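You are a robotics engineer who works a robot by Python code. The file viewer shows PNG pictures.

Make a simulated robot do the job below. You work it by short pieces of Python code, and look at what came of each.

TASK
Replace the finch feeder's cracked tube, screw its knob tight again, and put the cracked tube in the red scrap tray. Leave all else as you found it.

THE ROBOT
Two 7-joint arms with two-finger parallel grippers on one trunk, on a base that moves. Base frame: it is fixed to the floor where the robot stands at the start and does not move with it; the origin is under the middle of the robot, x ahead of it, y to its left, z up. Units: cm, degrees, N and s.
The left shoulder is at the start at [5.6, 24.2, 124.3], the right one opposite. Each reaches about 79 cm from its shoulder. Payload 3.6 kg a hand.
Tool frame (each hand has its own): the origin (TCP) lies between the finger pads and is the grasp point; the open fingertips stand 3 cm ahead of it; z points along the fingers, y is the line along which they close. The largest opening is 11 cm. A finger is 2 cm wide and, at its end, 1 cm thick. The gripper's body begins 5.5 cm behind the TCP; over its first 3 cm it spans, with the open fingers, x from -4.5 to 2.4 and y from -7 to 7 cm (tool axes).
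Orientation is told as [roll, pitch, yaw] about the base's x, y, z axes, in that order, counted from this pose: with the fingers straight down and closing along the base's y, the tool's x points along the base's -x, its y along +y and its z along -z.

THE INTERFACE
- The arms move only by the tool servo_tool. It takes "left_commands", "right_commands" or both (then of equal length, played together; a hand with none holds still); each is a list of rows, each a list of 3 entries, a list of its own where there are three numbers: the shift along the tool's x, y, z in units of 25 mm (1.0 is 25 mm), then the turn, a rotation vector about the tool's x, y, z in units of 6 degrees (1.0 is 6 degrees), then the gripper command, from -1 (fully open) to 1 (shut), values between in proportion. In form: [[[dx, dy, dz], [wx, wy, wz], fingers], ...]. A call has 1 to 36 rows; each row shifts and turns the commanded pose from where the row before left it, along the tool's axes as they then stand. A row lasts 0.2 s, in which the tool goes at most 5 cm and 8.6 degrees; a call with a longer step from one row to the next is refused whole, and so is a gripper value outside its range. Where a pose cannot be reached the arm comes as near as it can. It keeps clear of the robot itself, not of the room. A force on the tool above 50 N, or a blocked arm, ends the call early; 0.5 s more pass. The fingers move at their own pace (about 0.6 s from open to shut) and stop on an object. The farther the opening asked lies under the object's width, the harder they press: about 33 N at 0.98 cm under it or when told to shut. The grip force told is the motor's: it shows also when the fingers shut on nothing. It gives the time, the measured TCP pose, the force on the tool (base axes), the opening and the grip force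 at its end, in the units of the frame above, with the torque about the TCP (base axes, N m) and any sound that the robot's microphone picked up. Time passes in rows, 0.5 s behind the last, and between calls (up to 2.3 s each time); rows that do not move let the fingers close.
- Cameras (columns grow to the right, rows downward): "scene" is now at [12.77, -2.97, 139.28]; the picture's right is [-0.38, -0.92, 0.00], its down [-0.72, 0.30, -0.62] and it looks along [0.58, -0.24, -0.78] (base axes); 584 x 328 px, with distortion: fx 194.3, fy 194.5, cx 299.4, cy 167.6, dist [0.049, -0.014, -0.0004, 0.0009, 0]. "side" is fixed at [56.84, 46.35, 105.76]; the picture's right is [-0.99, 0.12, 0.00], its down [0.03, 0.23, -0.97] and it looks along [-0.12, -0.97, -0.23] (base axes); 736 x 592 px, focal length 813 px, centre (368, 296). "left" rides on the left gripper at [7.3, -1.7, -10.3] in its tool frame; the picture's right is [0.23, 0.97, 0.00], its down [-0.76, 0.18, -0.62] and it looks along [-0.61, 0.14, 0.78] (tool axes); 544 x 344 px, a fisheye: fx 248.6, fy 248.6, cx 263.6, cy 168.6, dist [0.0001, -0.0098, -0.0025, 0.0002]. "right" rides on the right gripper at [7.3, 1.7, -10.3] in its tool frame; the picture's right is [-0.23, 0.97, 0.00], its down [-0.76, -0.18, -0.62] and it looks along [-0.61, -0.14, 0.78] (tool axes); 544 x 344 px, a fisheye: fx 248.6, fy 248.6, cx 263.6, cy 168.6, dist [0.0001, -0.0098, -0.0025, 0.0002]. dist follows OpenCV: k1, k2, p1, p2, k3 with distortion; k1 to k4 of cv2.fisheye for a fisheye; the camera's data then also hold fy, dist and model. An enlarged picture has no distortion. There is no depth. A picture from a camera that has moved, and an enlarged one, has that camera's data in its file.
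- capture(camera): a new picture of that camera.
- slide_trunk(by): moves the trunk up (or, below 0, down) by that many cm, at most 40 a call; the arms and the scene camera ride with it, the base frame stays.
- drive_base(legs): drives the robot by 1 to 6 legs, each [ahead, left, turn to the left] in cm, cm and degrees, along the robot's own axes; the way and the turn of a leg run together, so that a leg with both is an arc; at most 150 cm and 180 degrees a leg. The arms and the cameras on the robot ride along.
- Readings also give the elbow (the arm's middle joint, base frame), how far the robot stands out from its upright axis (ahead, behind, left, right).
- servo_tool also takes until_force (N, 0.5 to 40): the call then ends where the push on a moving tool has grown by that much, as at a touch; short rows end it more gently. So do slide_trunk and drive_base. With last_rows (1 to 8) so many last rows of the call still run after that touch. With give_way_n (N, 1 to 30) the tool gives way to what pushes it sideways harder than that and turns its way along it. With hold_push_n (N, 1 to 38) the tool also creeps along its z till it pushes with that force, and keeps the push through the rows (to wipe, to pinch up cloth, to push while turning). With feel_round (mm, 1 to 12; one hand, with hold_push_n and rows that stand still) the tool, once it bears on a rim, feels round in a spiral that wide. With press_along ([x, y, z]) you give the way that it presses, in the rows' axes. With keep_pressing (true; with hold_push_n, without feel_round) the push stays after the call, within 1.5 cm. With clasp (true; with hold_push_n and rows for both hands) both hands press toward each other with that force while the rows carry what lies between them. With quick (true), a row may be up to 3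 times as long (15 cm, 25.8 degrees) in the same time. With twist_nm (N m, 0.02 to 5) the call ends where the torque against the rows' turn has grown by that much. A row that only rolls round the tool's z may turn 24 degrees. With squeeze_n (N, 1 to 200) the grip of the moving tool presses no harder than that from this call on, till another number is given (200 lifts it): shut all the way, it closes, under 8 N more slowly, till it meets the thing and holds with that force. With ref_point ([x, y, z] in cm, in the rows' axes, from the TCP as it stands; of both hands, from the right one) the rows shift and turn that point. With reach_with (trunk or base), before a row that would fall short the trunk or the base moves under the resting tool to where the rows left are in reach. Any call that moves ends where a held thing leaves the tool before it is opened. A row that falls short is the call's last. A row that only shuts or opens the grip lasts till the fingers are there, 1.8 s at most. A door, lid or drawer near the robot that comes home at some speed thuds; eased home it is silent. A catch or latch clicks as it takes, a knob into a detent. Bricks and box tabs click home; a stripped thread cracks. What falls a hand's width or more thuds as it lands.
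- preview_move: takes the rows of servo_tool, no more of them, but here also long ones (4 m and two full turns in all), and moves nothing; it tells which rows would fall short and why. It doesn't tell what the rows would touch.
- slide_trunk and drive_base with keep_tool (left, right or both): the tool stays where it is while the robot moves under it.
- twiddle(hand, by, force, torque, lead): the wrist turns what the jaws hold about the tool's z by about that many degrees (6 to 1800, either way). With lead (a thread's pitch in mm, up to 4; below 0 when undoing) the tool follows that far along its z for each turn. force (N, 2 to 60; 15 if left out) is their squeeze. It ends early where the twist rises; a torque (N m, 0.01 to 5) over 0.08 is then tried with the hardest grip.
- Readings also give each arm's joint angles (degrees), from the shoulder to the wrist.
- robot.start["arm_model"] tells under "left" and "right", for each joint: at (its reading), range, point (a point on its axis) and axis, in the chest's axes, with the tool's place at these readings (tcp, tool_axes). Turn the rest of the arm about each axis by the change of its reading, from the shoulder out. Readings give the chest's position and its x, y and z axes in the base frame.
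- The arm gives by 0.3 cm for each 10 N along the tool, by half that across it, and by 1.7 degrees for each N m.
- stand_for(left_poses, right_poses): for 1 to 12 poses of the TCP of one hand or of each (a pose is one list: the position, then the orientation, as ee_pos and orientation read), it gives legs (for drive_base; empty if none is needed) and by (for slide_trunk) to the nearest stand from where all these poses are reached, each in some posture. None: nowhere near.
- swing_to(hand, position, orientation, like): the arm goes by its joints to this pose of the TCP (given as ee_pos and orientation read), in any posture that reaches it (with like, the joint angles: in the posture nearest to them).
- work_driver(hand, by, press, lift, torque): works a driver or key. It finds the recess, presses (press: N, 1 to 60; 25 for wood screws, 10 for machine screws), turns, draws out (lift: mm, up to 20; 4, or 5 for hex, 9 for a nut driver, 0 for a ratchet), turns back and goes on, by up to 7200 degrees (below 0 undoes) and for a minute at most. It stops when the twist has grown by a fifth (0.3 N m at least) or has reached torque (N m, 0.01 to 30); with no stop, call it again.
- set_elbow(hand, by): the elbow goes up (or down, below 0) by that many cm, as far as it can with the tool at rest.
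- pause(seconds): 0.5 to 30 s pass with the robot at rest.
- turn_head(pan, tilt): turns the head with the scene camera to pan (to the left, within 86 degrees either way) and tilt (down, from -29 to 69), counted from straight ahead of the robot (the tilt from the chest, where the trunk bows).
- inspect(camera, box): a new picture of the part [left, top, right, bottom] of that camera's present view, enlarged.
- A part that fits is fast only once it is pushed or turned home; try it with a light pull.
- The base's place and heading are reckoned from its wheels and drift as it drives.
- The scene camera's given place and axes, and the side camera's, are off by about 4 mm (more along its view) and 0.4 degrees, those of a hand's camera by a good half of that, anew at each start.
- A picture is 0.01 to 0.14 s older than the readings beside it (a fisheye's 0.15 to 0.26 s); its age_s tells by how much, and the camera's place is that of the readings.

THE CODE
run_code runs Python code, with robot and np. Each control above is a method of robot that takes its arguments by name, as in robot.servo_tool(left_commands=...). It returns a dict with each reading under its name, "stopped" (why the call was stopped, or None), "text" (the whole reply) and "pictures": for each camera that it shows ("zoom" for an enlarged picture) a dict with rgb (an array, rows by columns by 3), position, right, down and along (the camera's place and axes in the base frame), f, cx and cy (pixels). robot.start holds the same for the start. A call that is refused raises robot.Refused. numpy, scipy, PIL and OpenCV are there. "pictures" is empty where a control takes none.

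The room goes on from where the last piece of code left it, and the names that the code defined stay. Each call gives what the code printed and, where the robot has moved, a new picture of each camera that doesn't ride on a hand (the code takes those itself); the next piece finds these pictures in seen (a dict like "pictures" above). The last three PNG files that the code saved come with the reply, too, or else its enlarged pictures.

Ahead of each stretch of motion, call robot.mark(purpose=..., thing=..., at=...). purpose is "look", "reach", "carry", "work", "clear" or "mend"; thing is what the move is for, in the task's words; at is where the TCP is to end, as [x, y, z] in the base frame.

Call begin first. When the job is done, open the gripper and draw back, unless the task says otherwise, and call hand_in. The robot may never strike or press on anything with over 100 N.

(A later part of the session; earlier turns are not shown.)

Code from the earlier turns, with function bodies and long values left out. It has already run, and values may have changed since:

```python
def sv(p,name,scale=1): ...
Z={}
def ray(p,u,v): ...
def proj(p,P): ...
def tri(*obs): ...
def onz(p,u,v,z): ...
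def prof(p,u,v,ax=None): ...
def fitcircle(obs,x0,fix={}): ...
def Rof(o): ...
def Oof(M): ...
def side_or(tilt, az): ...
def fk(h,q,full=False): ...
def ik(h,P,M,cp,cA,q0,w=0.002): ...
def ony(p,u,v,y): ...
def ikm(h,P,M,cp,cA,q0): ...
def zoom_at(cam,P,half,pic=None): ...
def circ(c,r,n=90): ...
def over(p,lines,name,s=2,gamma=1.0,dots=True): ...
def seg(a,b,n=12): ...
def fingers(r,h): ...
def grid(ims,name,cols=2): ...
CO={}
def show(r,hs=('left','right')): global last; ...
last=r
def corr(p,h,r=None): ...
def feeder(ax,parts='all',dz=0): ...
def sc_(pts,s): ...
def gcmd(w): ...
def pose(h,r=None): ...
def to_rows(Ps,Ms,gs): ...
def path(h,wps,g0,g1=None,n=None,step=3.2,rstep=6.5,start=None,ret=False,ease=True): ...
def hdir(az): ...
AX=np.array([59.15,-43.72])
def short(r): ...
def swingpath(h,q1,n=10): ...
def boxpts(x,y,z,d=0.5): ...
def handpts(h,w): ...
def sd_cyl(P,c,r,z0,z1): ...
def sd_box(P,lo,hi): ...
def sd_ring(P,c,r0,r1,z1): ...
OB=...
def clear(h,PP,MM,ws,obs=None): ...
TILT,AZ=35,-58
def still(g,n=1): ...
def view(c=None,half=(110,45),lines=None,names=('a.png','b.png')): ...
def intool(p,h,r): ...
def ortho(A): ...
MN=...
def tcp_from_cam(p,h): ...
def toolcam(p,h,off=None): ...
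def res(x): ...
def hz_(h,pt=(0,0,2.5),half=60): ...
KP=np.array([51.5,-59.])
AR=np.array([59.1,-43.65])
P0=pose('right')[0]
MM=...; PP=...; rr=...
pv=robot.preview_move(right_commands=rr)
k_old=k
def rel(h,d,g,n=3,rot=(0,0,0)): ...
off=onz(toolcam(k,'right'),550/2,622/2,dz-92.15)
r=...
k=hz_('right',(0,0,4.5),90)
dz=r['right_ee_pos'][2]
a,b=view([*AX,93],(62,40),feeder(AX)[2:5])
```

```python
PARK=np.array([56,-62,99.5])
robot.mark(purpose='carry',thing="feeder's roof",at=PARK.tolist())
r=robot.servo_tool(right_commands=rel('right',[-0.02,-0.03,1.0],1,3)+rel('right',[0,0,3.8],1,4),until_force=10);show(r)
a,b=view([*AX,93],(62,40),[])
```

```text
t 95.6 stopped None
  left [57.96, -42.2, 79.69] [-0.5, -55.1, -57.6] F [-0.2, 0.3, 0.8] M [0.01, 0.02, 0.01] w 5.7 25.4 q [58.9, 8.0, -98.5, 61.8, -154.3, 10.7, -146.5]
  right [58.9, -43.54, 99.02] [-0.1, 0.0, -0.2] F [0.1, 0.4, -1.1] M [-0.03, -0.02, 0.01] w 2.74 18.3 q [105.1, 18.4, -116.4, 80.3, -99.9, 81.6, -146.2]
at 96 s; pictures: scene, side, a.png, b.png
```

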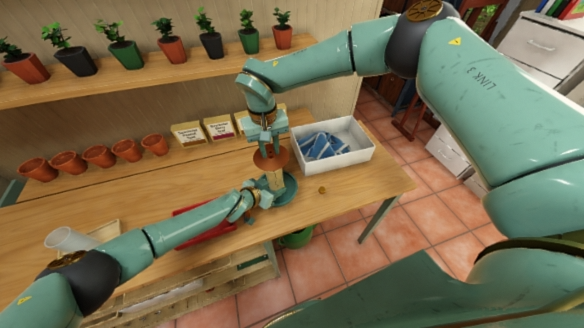

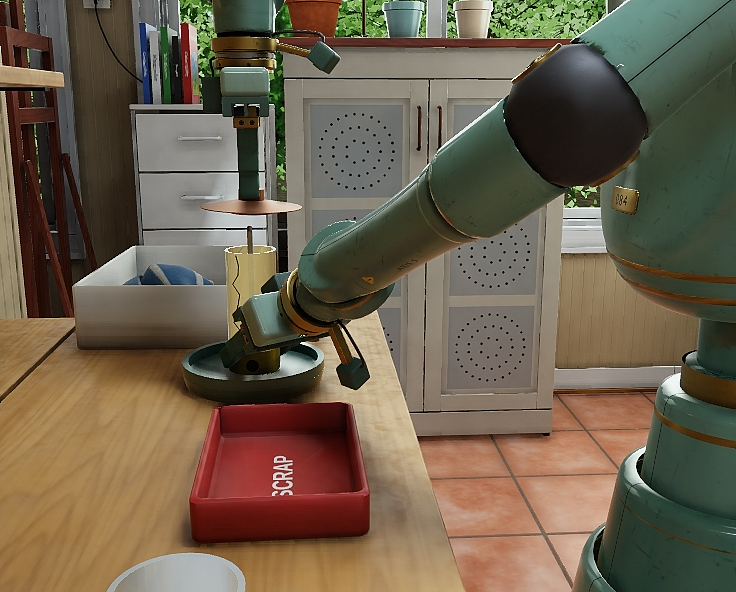

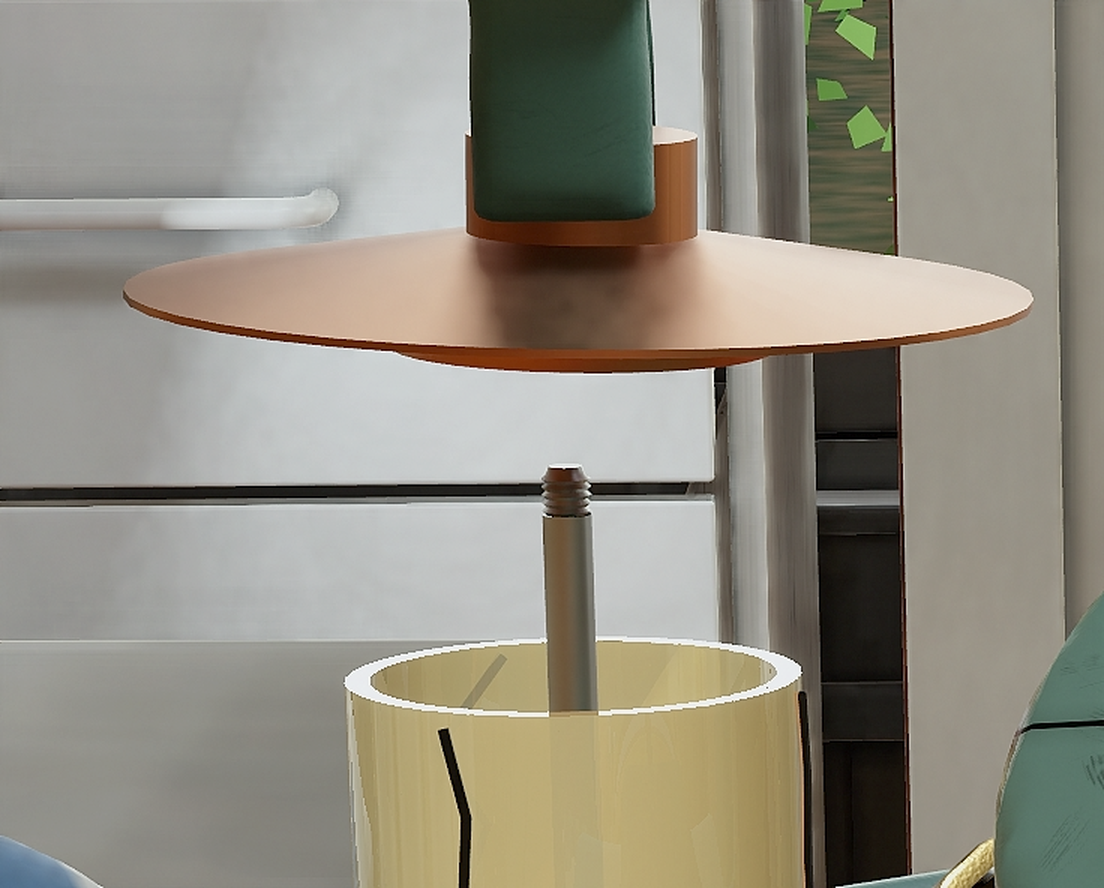

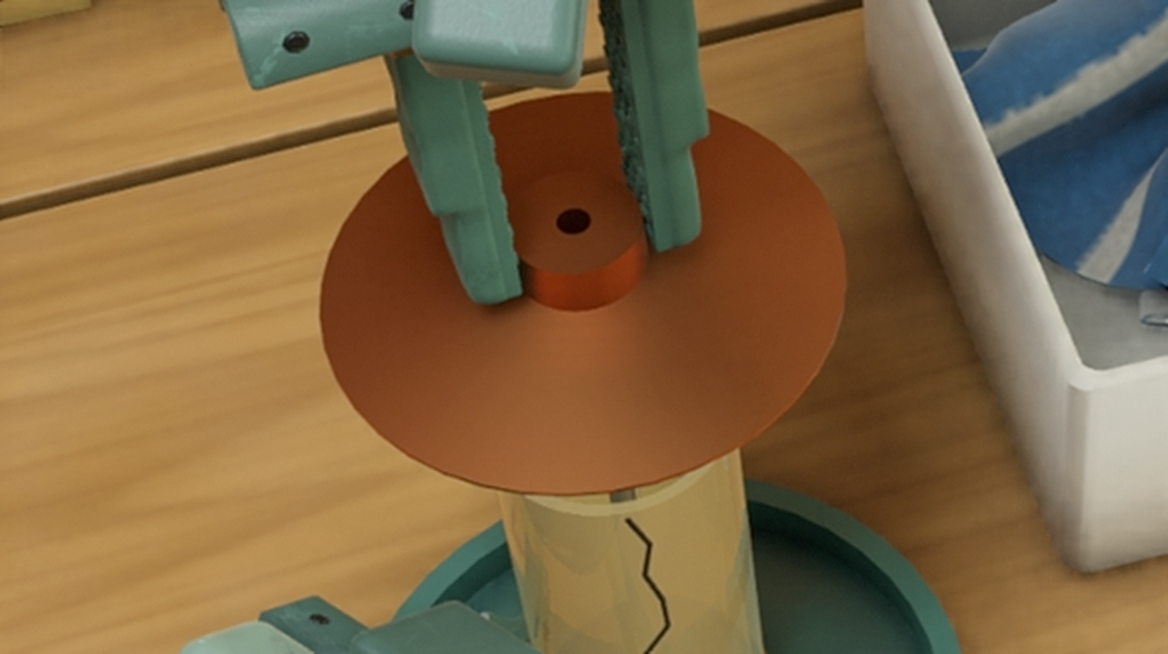

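```python
Z['roof_up']=(a,b)
print('tube top',prof(a,344/1.5,683/1.5),prof(a,803/1.5,670/1.5))
AL=np.array([59.1,-43.8])
GT=np.r_[AL,86.5]-1.2*hdir(AZ)
rr=path('right',[(PARK,None)],1,n=8)
rl=still(gcmd(7.6),2)+path('left',[(GT,side_or(TILT,AZ))],gcmd(7.6),n=6)
pv=robot.preview_move(left_commands=rl,right_commands=rr);print(pv['text']);assert 'every row' in pv['text']
r=robot.servo_tool(left_commands=still(1,5)+still(gcmd(7.6),3),right_commands=rr);show(r)
robot.mark(purpose='reach',thing='cracked tube',at=GT.tolist())
r=robot.servo_tool(left_commands=path('left',[(GT,side_or(TILT,AZ))],gcmd(7.6),n=5)+still(gcmd(7.6),2));show(r)
def tubelines(c,z0,L=11.0): return [circ([c[0],c[1],z0],2.8,40),circ([c[0],c[1],z0+L],2.8,40)]
kl=corr(zoom_at('left',[*AL,82],110),'left');Z['l_old']=kl;print(tcp_from_cam(robot.capture(camera='left')['pictures']['left'],'left')[0],GT)
over(kl,feeder(AL)[5:7]+fingers(last,'left'),'c.png',2,0.8)
a,b=view([*AX,85],(110,45),tubelines(AX,79.15)+fingers(last,'left'))
```

```text
tube top (2.74, 90.14) (-2.9, 90.17)
every row is in reach
t 97.7 stopped None
  left [57.97, -42.19, 79.7] [-0.6, -55.1, -57.3] F [0.3, 0.3, -0.2] M [-0.02, -0.02, -0.02] w 7.61 0.1 q [59.0, 7.9, -98.6, 61.8, -154.1, 10.6, -146.4]
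  right [56.27, -62.29, 99.66] [-0.1, -0.1, -0.2] F [-0.1, 0.3, -0.6] M [0.01, 0.0, 0.0] w 2.74 18.6 q [111.6, 46.1, -123.4, 94.0, -102.8, 80.2, -160.3]
t 99.2 stopped None
  left [58.59, -42.65, 86.48] [0.1, -54.8, -58.0] F [-0.8, -0.6, 0.2] M [-0.01, 0.01, 0.0] w 7.61 0.1 q [66.5, 11.9, -98.4, 74.9, -154.2, 21.5, -146.5]
  right [56.23, -62.29, 99.62] [-0.1, -0.1, -0.2] F [0.7, 0.3, -0.4] M [0.01, -0.01, 0.03] w 2.74 18.8 q [111.5, 46.0, -123.4, 93.8, -102.8, 80.1, -160.4]
[ 58.66 -42.58  86.5 ] [ 58.46 -42.78  86.5 ]
at 99 s; pictures: scene, side, c.png, a.png, b.png
```

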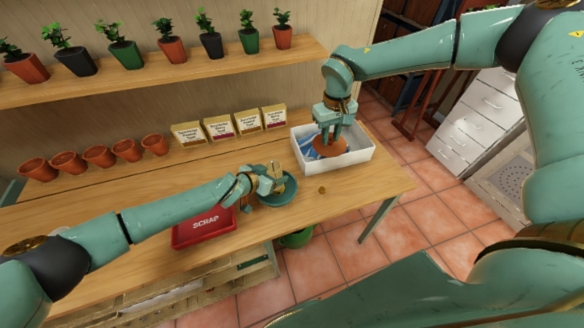

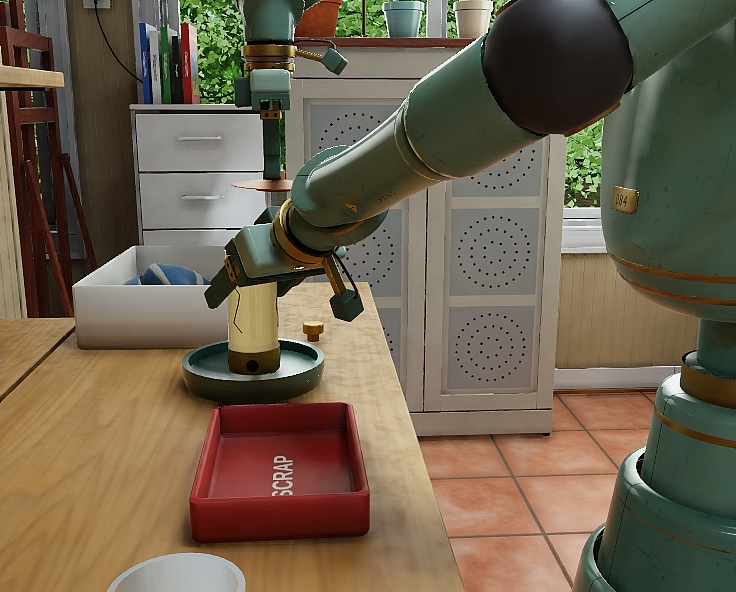

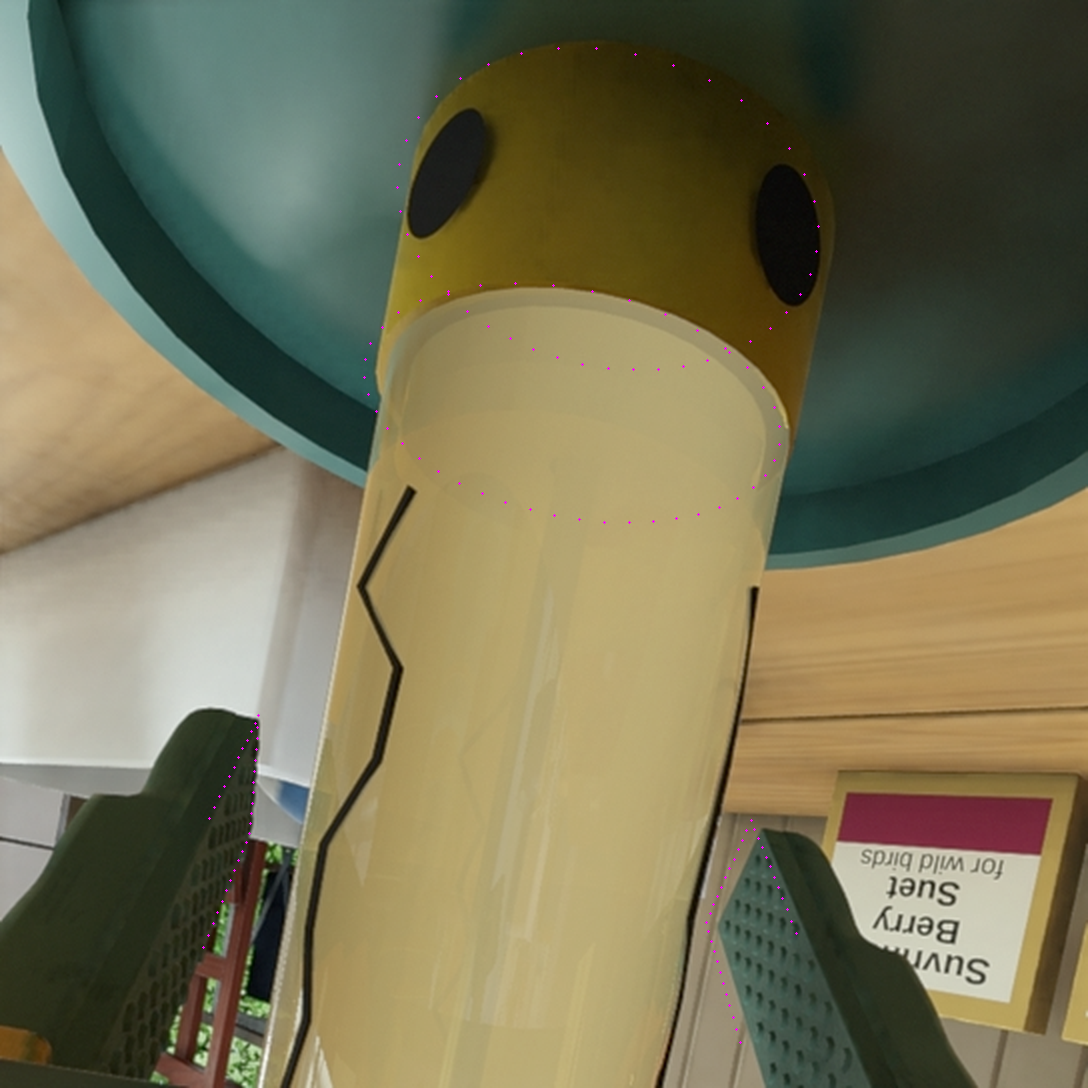

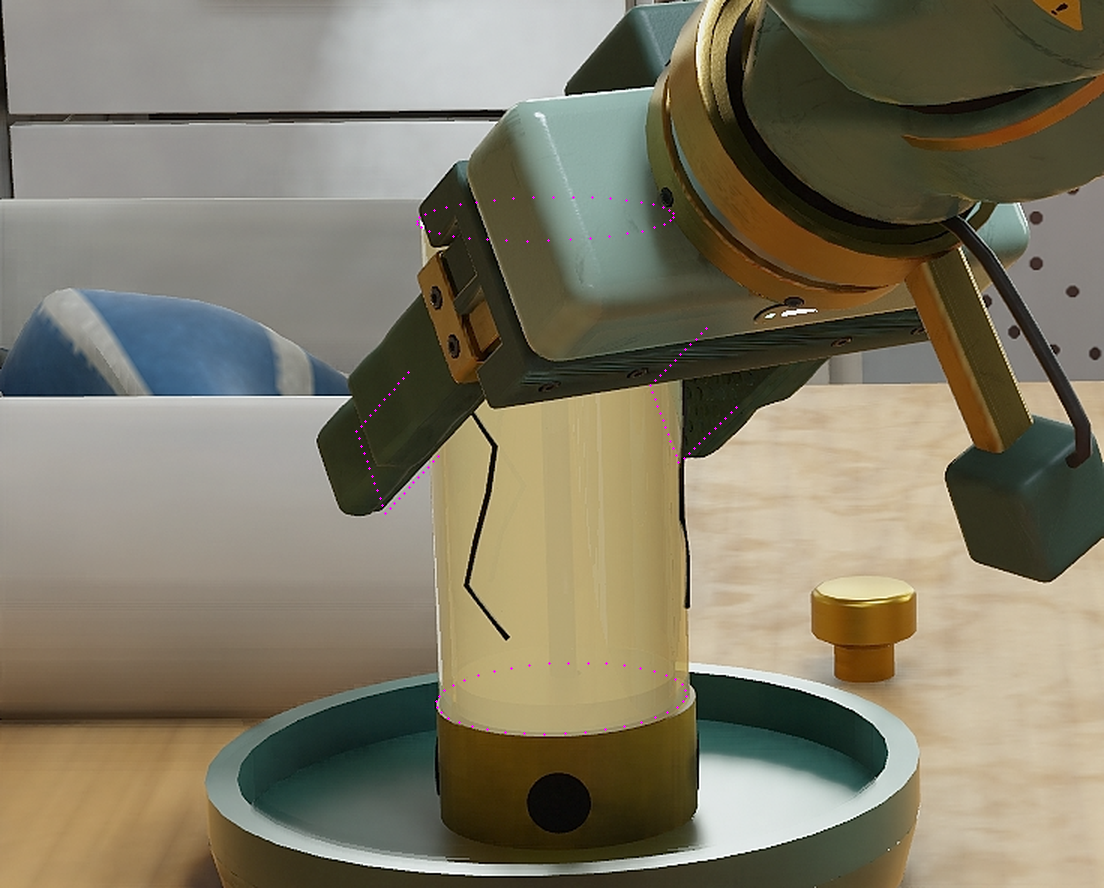

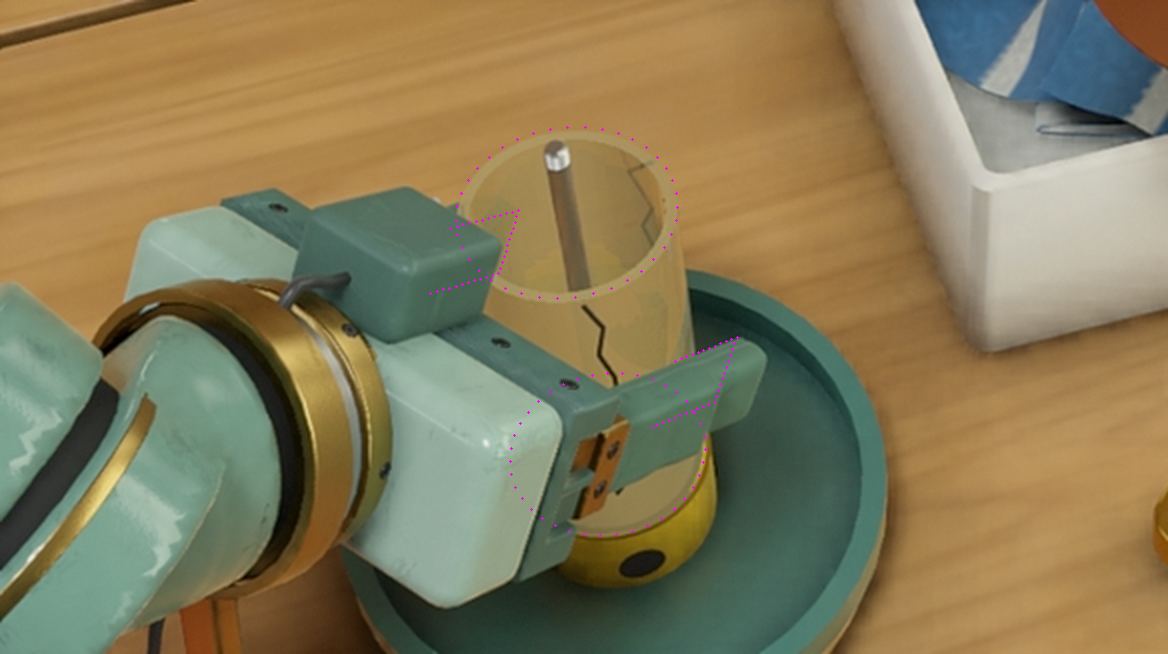

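```python
r=robot.servo_tool(left_commands=rel('left',[-0.04,-0.03,0],gcmd(7),1)+still(1),squeeze_n=12);show(r,['left'])
OLD_GRIP=pose('left');Z['l_old2']=zoom_at('left',[*AL,82],110)
TR=np.array([56.4,-17.4]);AT=-45
robot.mark(purpose='carry',thing='cracked tube',at=(np.r_[TR,82.8]-1.2*hdir(AT)).tolist())
assert 5.2<r['left_gripper_width']<5.8
r=robot.servo_tool(left_commands=rel('left',[0,0,2.4],1,3),until_force=8);show(r,['left'])
a,b=view([*AX,83],(80,45),[])
```

```text
t 101.6 stopped None
  left [58.54, -42.68, 86.46] [0.4, -54.9, -58.2] F [0.2, 0.7, 0.3] M [-0.03, -0.04, 0.01] w 5.5 9.9 q [66.3, 11.9, -98.3, 74.9, -154.4, 21.5, -146.5]
t 103.0 stopped None
  left [58.71, -42.65, 89.07] [0.2, -54.8, -58.2] F [0.2, -0.6, -0.7] M [0.02, 0.0, -0.02] w 5.5 9.5 q [69.1, 13.2, -98.3, 79.2, -153.8, 24.7, -146.3]
at 103 s; pictures: scene, side, a.png, b.png
```

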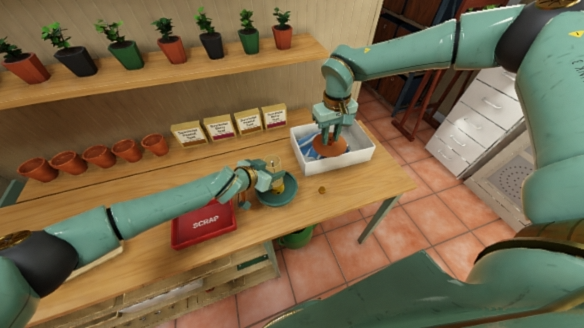

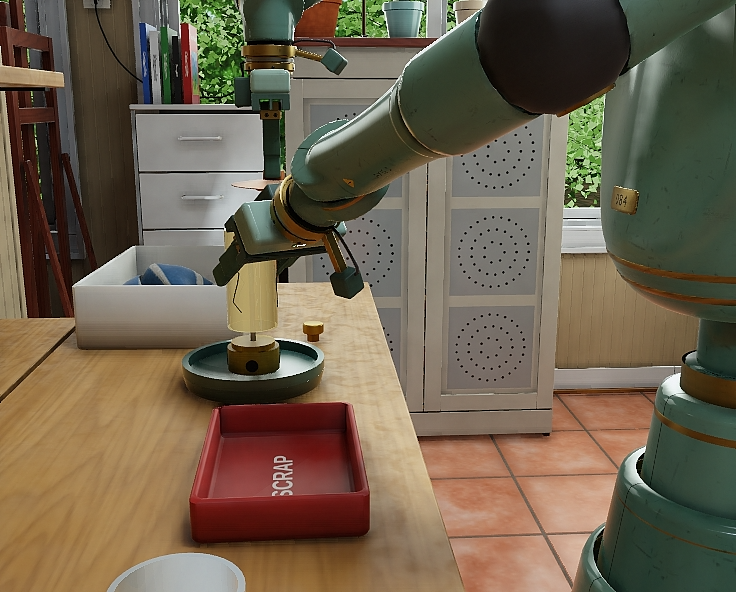

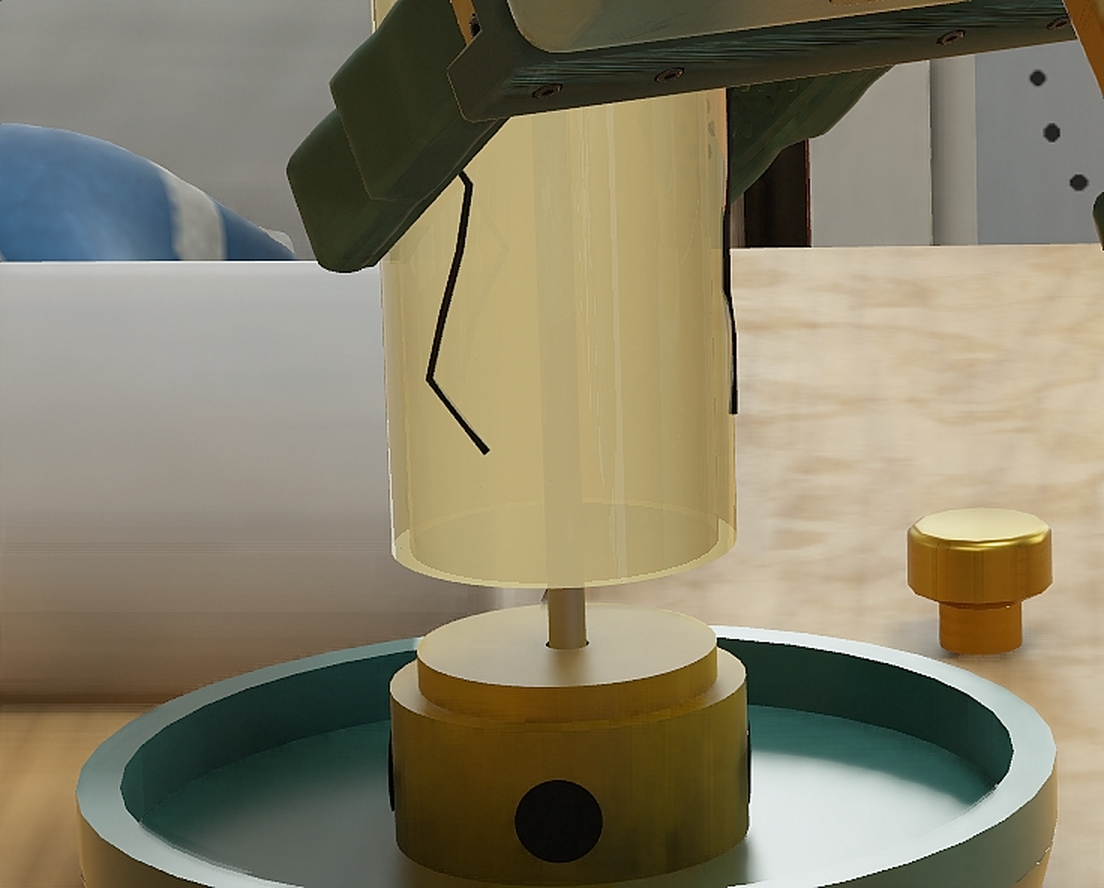

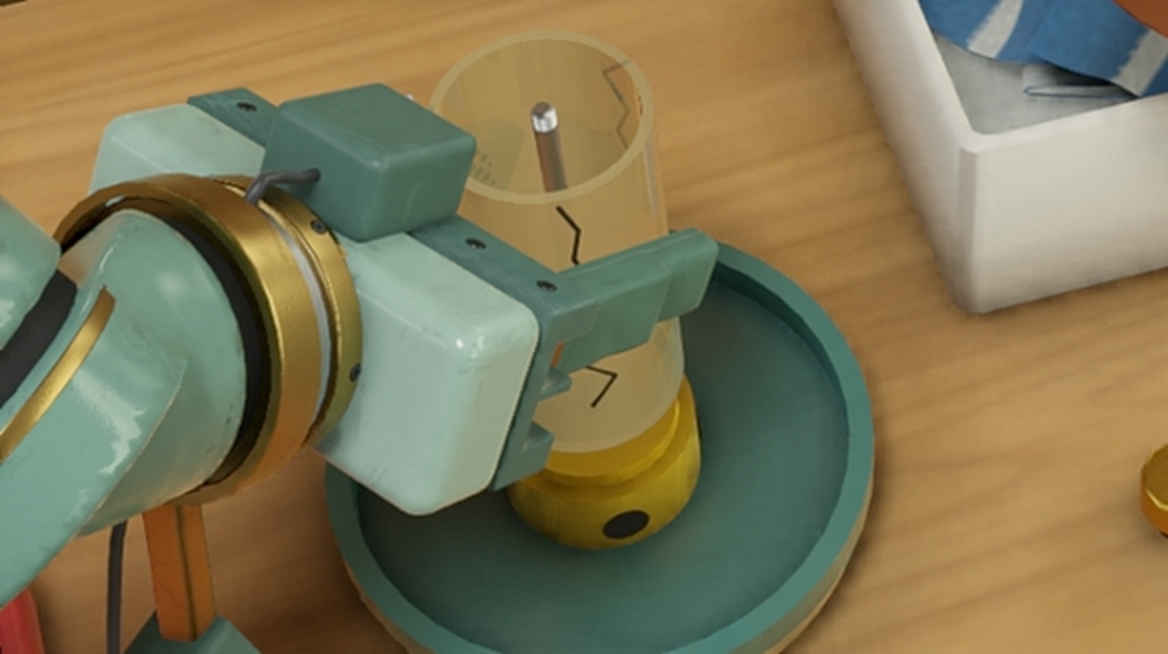

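```python
Z['old_up']=(a,b,zoom_at('left',[*AL,81],80))
P0=pose('left')[0];GTR=np.r_[TR,83.8]-1.2*hdir(AT)
rl,PP,MM=path('left',[([*P0[:2],101.0],side_or(TILT,AZ)),([58,-38,103],side_or(TILT,AZ+2)),([56,-21,97],side_or(TILT,AT-2)),([*GTR[:2],89],side_or(TILT,AT)),(GTR,None)],1,ret=True)
print(PP.round(1).tolist());print(clear('left',PP,MM,5.6,['tray','rim','table']))
pv=robot.preview_move(left_commands=rl);print(pv['text']);assert 'every row' in pv['text']
r=robot.servo_tool(left_commands=rl);show(r,['left'])
assert r['stopped'] is None
r=robot.servo_tool(left_commands=rel('left',[0,0,-2.0],1,10),until_force=3);show(r,['left'])
a,b=view([*TR,80],(130,50),[])
```

```text
[[58.7, -42.6, 89.1], [58.7, -42.6, 90.7], [58.7, -42.6, 93.0], [58.7, -42.6, 95.9], [58.7, -42.6, 98.8], [58.7, -42.6, 100.9], [58.3, -40.2, 102.6], [57.8, -36.8, 103.0], [57.4, -33.6, 102.5], [57.0, -30.2, 101.6], [56.6, -26.9, 100.4], [56.3, -23.9, 98.9], [56.0, -21.4, 97.3], [55.8, -19.3, 95.3], [55.6, -17.4, 92.3], [55.6, -16.6, 89.2], [55.6, -16.6, 86.8], [55.6, -16.6, 85.0], [55.6, -16.6, 83.8]]
{}
every row is in reach
t 107.1 stopped None
  left [55.28, -16.53, 83.72] [-0.4, -55.2, -44.5] F [-0.6, 0.0, -0.9] M [-0.03, 0.02, 0.03] w 5.5 10.3 q [48.0, 50.8, -82.6, 97.3, -161.0, 13.9, -147.2]
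t 108.8 stopped stopped in row 6 (left hand): the force on the tool changed by as much as was asked; the commanded pose now lies on the row's line, as far along as the tool got
  left [55.3, -16.67, 83.0] [-0.4, -55.2, -44.6] F [0.1, 0.4, 0.6] M [0.05, 0.01, 0.01] w 5.49 9.8 q [47.3, 49.9, -82.4, 95.9, -161.3, 13.2, -147.2]
at 109 s; pictures: scene, side, a.png, b.png
```

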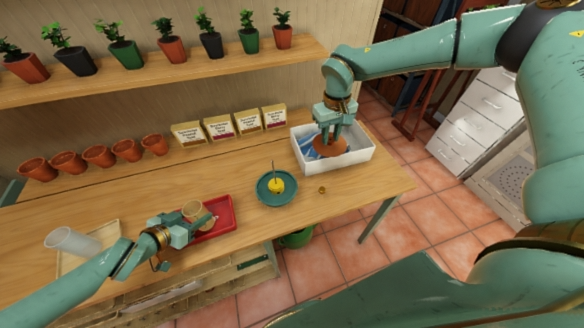

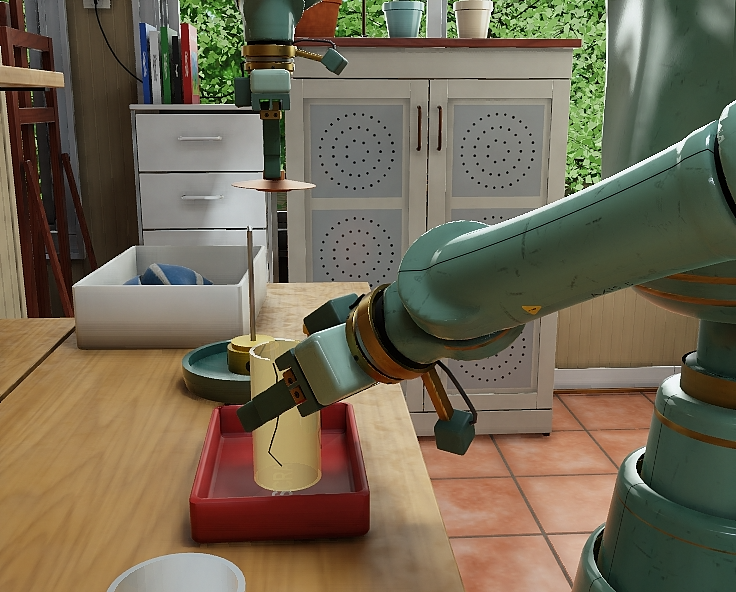

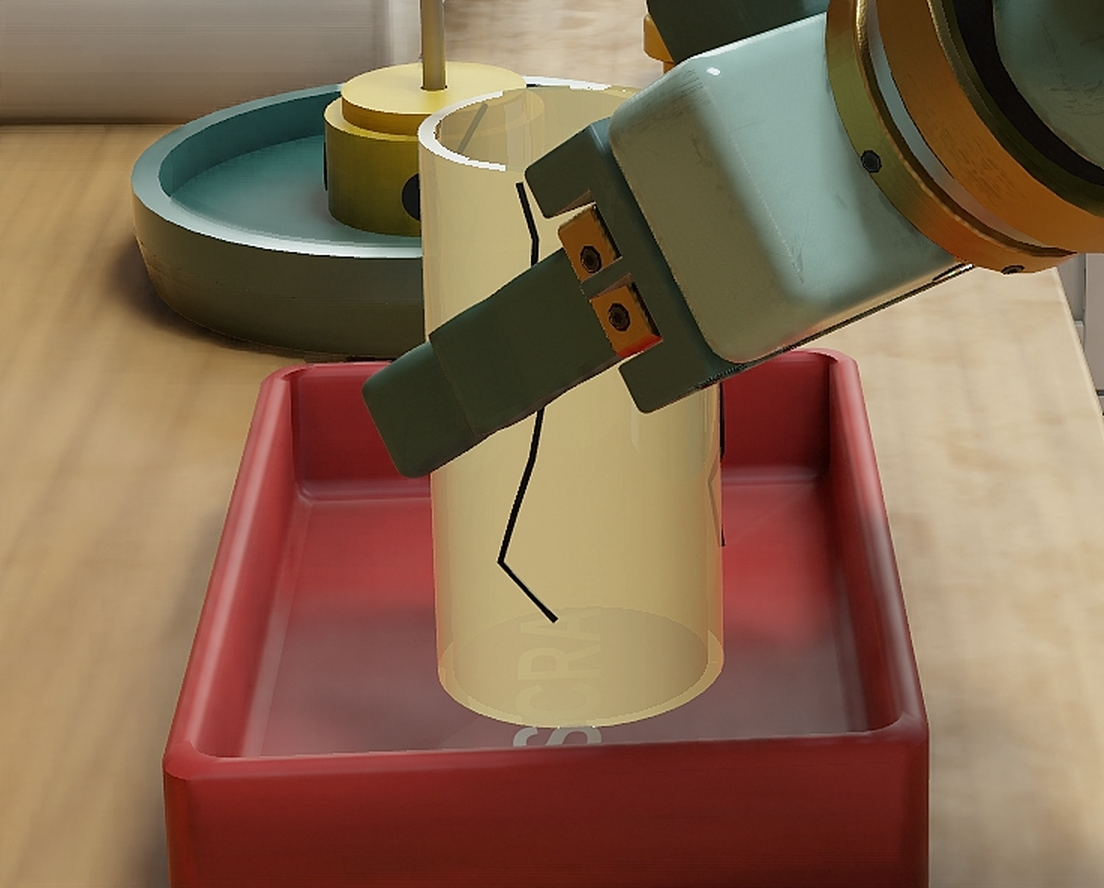

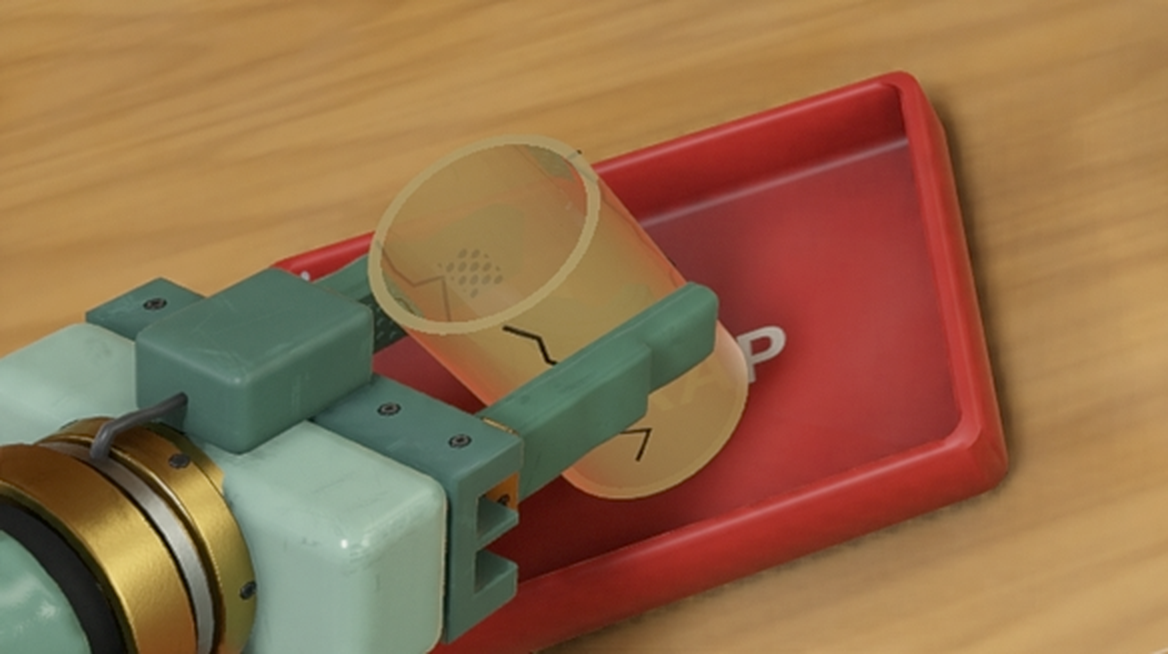

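```python
NT=np.array([61.1,15.35]);AN=-8
zn=zoom_at('scene',[*NT,81],50);over(zn,tubelines(NT,75.35),'b.png',2,0.8)
OT=pose('left')[0][:2]+1.2*hdir(-44.6)[:2]
OB['old']=lambda P:sd_cyl(P,OT,2.8,75,86.7);OB['new']=lambda P:sd_cyl(P,NT,2.8,75,86.4)
GN=np.r_[NT,82.7]-1.2*hdir(AN);PN=GN-5*hdir(AN)+[0,0,1.5]
P0=pose('left')[0]
rl,PP,MM=path('left',[(P0-6*hdir(AT)+[0,0,3],side_or(TILT,AT+2)),([50,2,88],side_or(TILT,-24)),([52.3,15,86],side_or(TILT,AN)),(PN,None)],gcmd(8.5),ret=True)
print(len(rl),clear('left',PP,MM,8.5,['tray','old','new','table']))
pv=robot.preview_move(left_commands=rl);print(pv['text']);assert 'every row' in pv['text']
robot.mark(purpose='clear',thing='cracked tube',at=(P0-6*hdir(AT)+[0,0,3]).tolist())
r=robot.servo_tool(left_commands=still(gcmd(8.5)));show(r,['left'])
robot.mark(purpose='reach',thing='new tube',at=GN.tolist())
r=robot.servo_tool(left_commands=rl+still(gcmd(8.5),2));show(r,['left']);print(PN)
kl=corr(zoom_at('left',[*NT,80],120),'left')
over(kl,tubelines(NT,75.35)+fingers(last,'left'),'c.png',2,0.9)
```

```text
14 {('fing', 'tray'): (1.95, 0), ('fing', 'old'): (1.21, 1), ('body', 'old'): (2.09, 0)}
every row is in reach
t 109.3 stopped None
  left [55.34, -16.68, 82.95] [-0.5, -55.2, -44.6] F [0.4, 0.0, -0.3] M [-0.01, 0.0, 0.01] w 8.5 0.1 q [47.3, 49.8, -82.4, 95.8, -161.2, 13.1, -147.2]
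t 112.6 stopped None
  left [55.17, 16.3, 84.37] [-0.2, -55.0, -8.1] F [0.3, 0.1, 0.5] M [0.0, 0.02, -0.04] w 8.5 0.1 q [15.6, 69.9, -44.1, 83.4, -145.5, 1.6, -144.2]
[54.96 16.21 84.2 ]
at 113 s; pictures: scene, side, b.png, c.png
```

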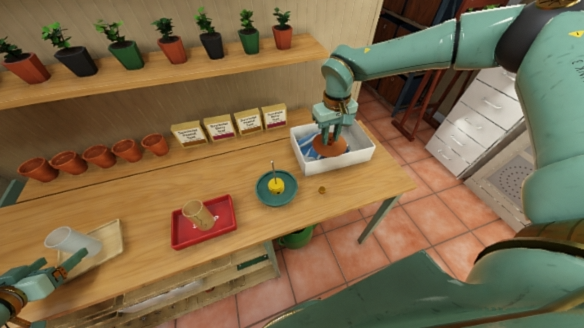

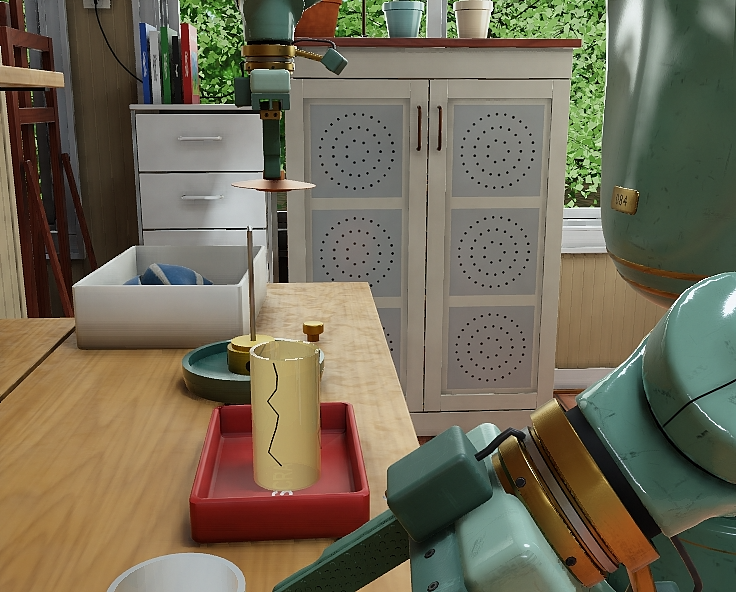

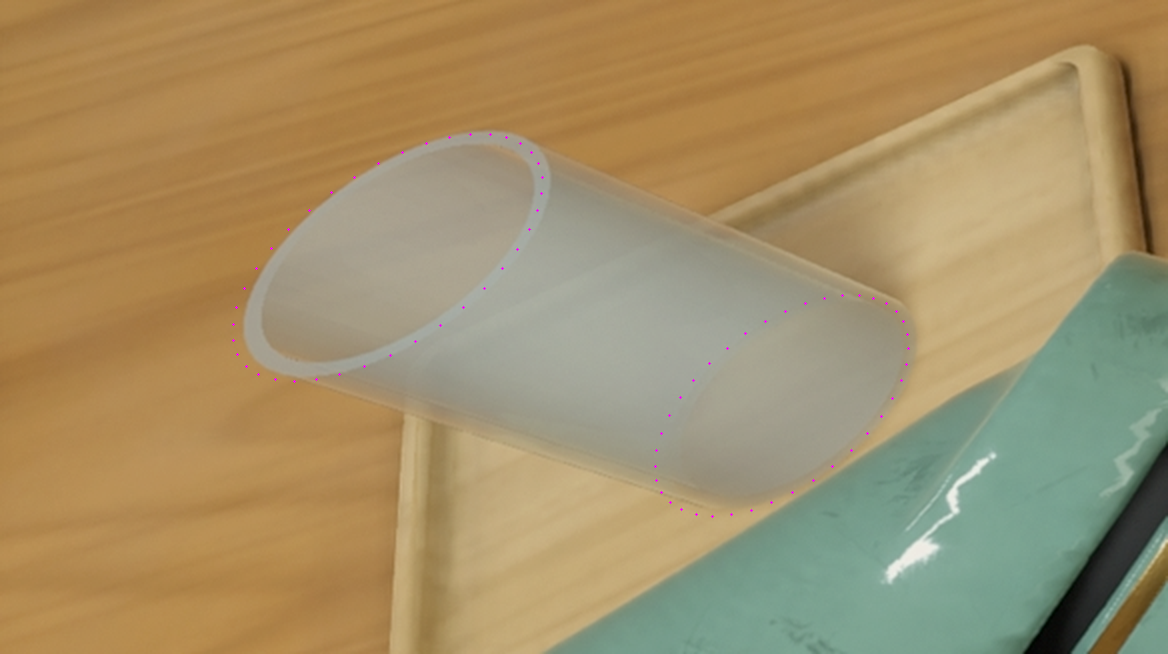

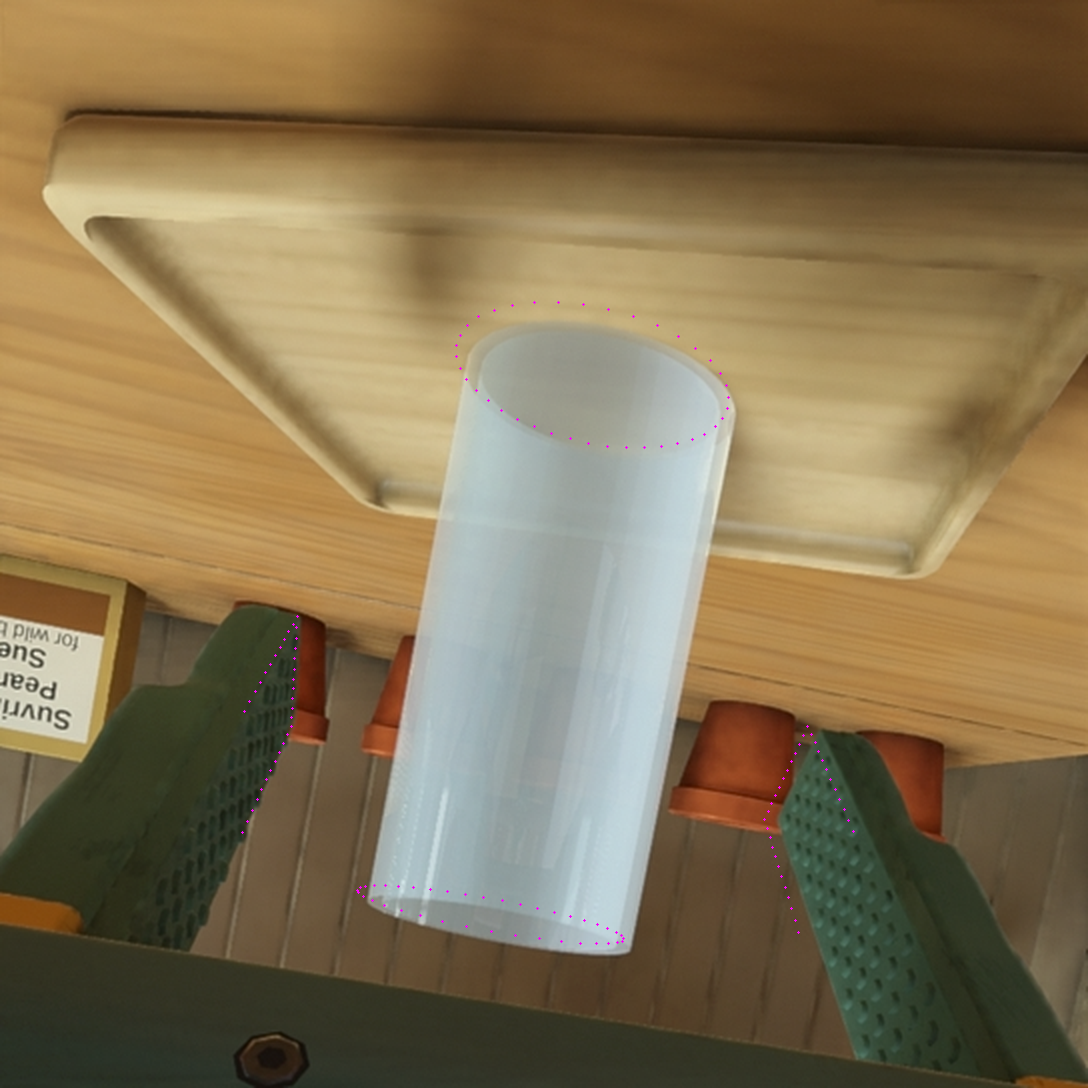

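```python
def handcam(p,h,PM=None):
    P,M=pose(h) if PM is None else PM
    p=dict(p);p['position']=P+M@(MN[h][0]+CO[h]);p['right'],p['down'],p['along']=MN[h][1]@M.T;return p
hk=handcam(kl,'left')
f1=fitcircle([(hk,sc_([(466,370),(500,333),(565,322),(660,342),(720,382),(735,412)],2))],[61.3,15.4,75.6,2.8],{'r':2.8});print(f1)
f2=fitcircle([(hk,sc_([(366,904),(420,925),(500,943),(580,953),(630,950),(520,908)],2))],[61.3,15.4,86.6,2.8],{'r':2.8});print(f2)
print([prof(hk,u/2,v/2,np.array([61.3,15.4])) for u,v in [(462,390),(733,425),(370,885),(634,930)]])
NT=np.array([f1[0]['x'],f1[0]['y']]);NZ=f1[0]['z']
assert np.linalg.norm(NT-[61.2,15.4])<0.6
GN=np.r_[NT,NZ+7.3]-1.2*hdir(AN)
rl=path('left',[(GN,side_or(TILT,AN))],gcmd(8.5),gcmd(7.2),n=5)
pv=robot.preview_move(left_commands=rl);print(pv['text']);assert 'every row' in pv['text']
r=robot.servo_tool(left_commands=rl+still(gcmd(7.2))+still(1),squeeze_n=16);show(r,['left']);print(GN)
kl=handcam(zoom_at('left',[*NT,79],110),'left');Z['l_new']=kl;NEW_GRIP=pose('left')
over(kl,tubelines(NT,NZ)+fingers(last,'left'),'c.png',2,0.9)
zn=zoom_at('scene',[*NT,81],50);over(zn,tubelines(NT,NZ),'b.png',2,0.8)
```

```text
({'r': 2.8, 'x': 61.39, 'y': 15.44, 'z': 75.56}, 0.038)
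({'r': 2.8, 'x': 60.65, 'y': 15.39, 'z': 86.48}, 0.046)
[(-2.75, 76.13), (2.81, 75.69), (-2.78, 86.27), (2.82, 86.18)]
every row is in reach
t 115.7 stopped None
  left [60.15, 15.52, 82.76] [0.5, -55.1, -8.5] F [0.1, -0.5, 1.4] M [0.01, -0.05, -0.01] w 5.54 15.9 q [38.0, 63.5, -67.0, 70.9, -141.6, -1.3, -142.6]
[60.2  15.61 82.86]
at 116 s; pictures: scene, side, c.png, b.png
```

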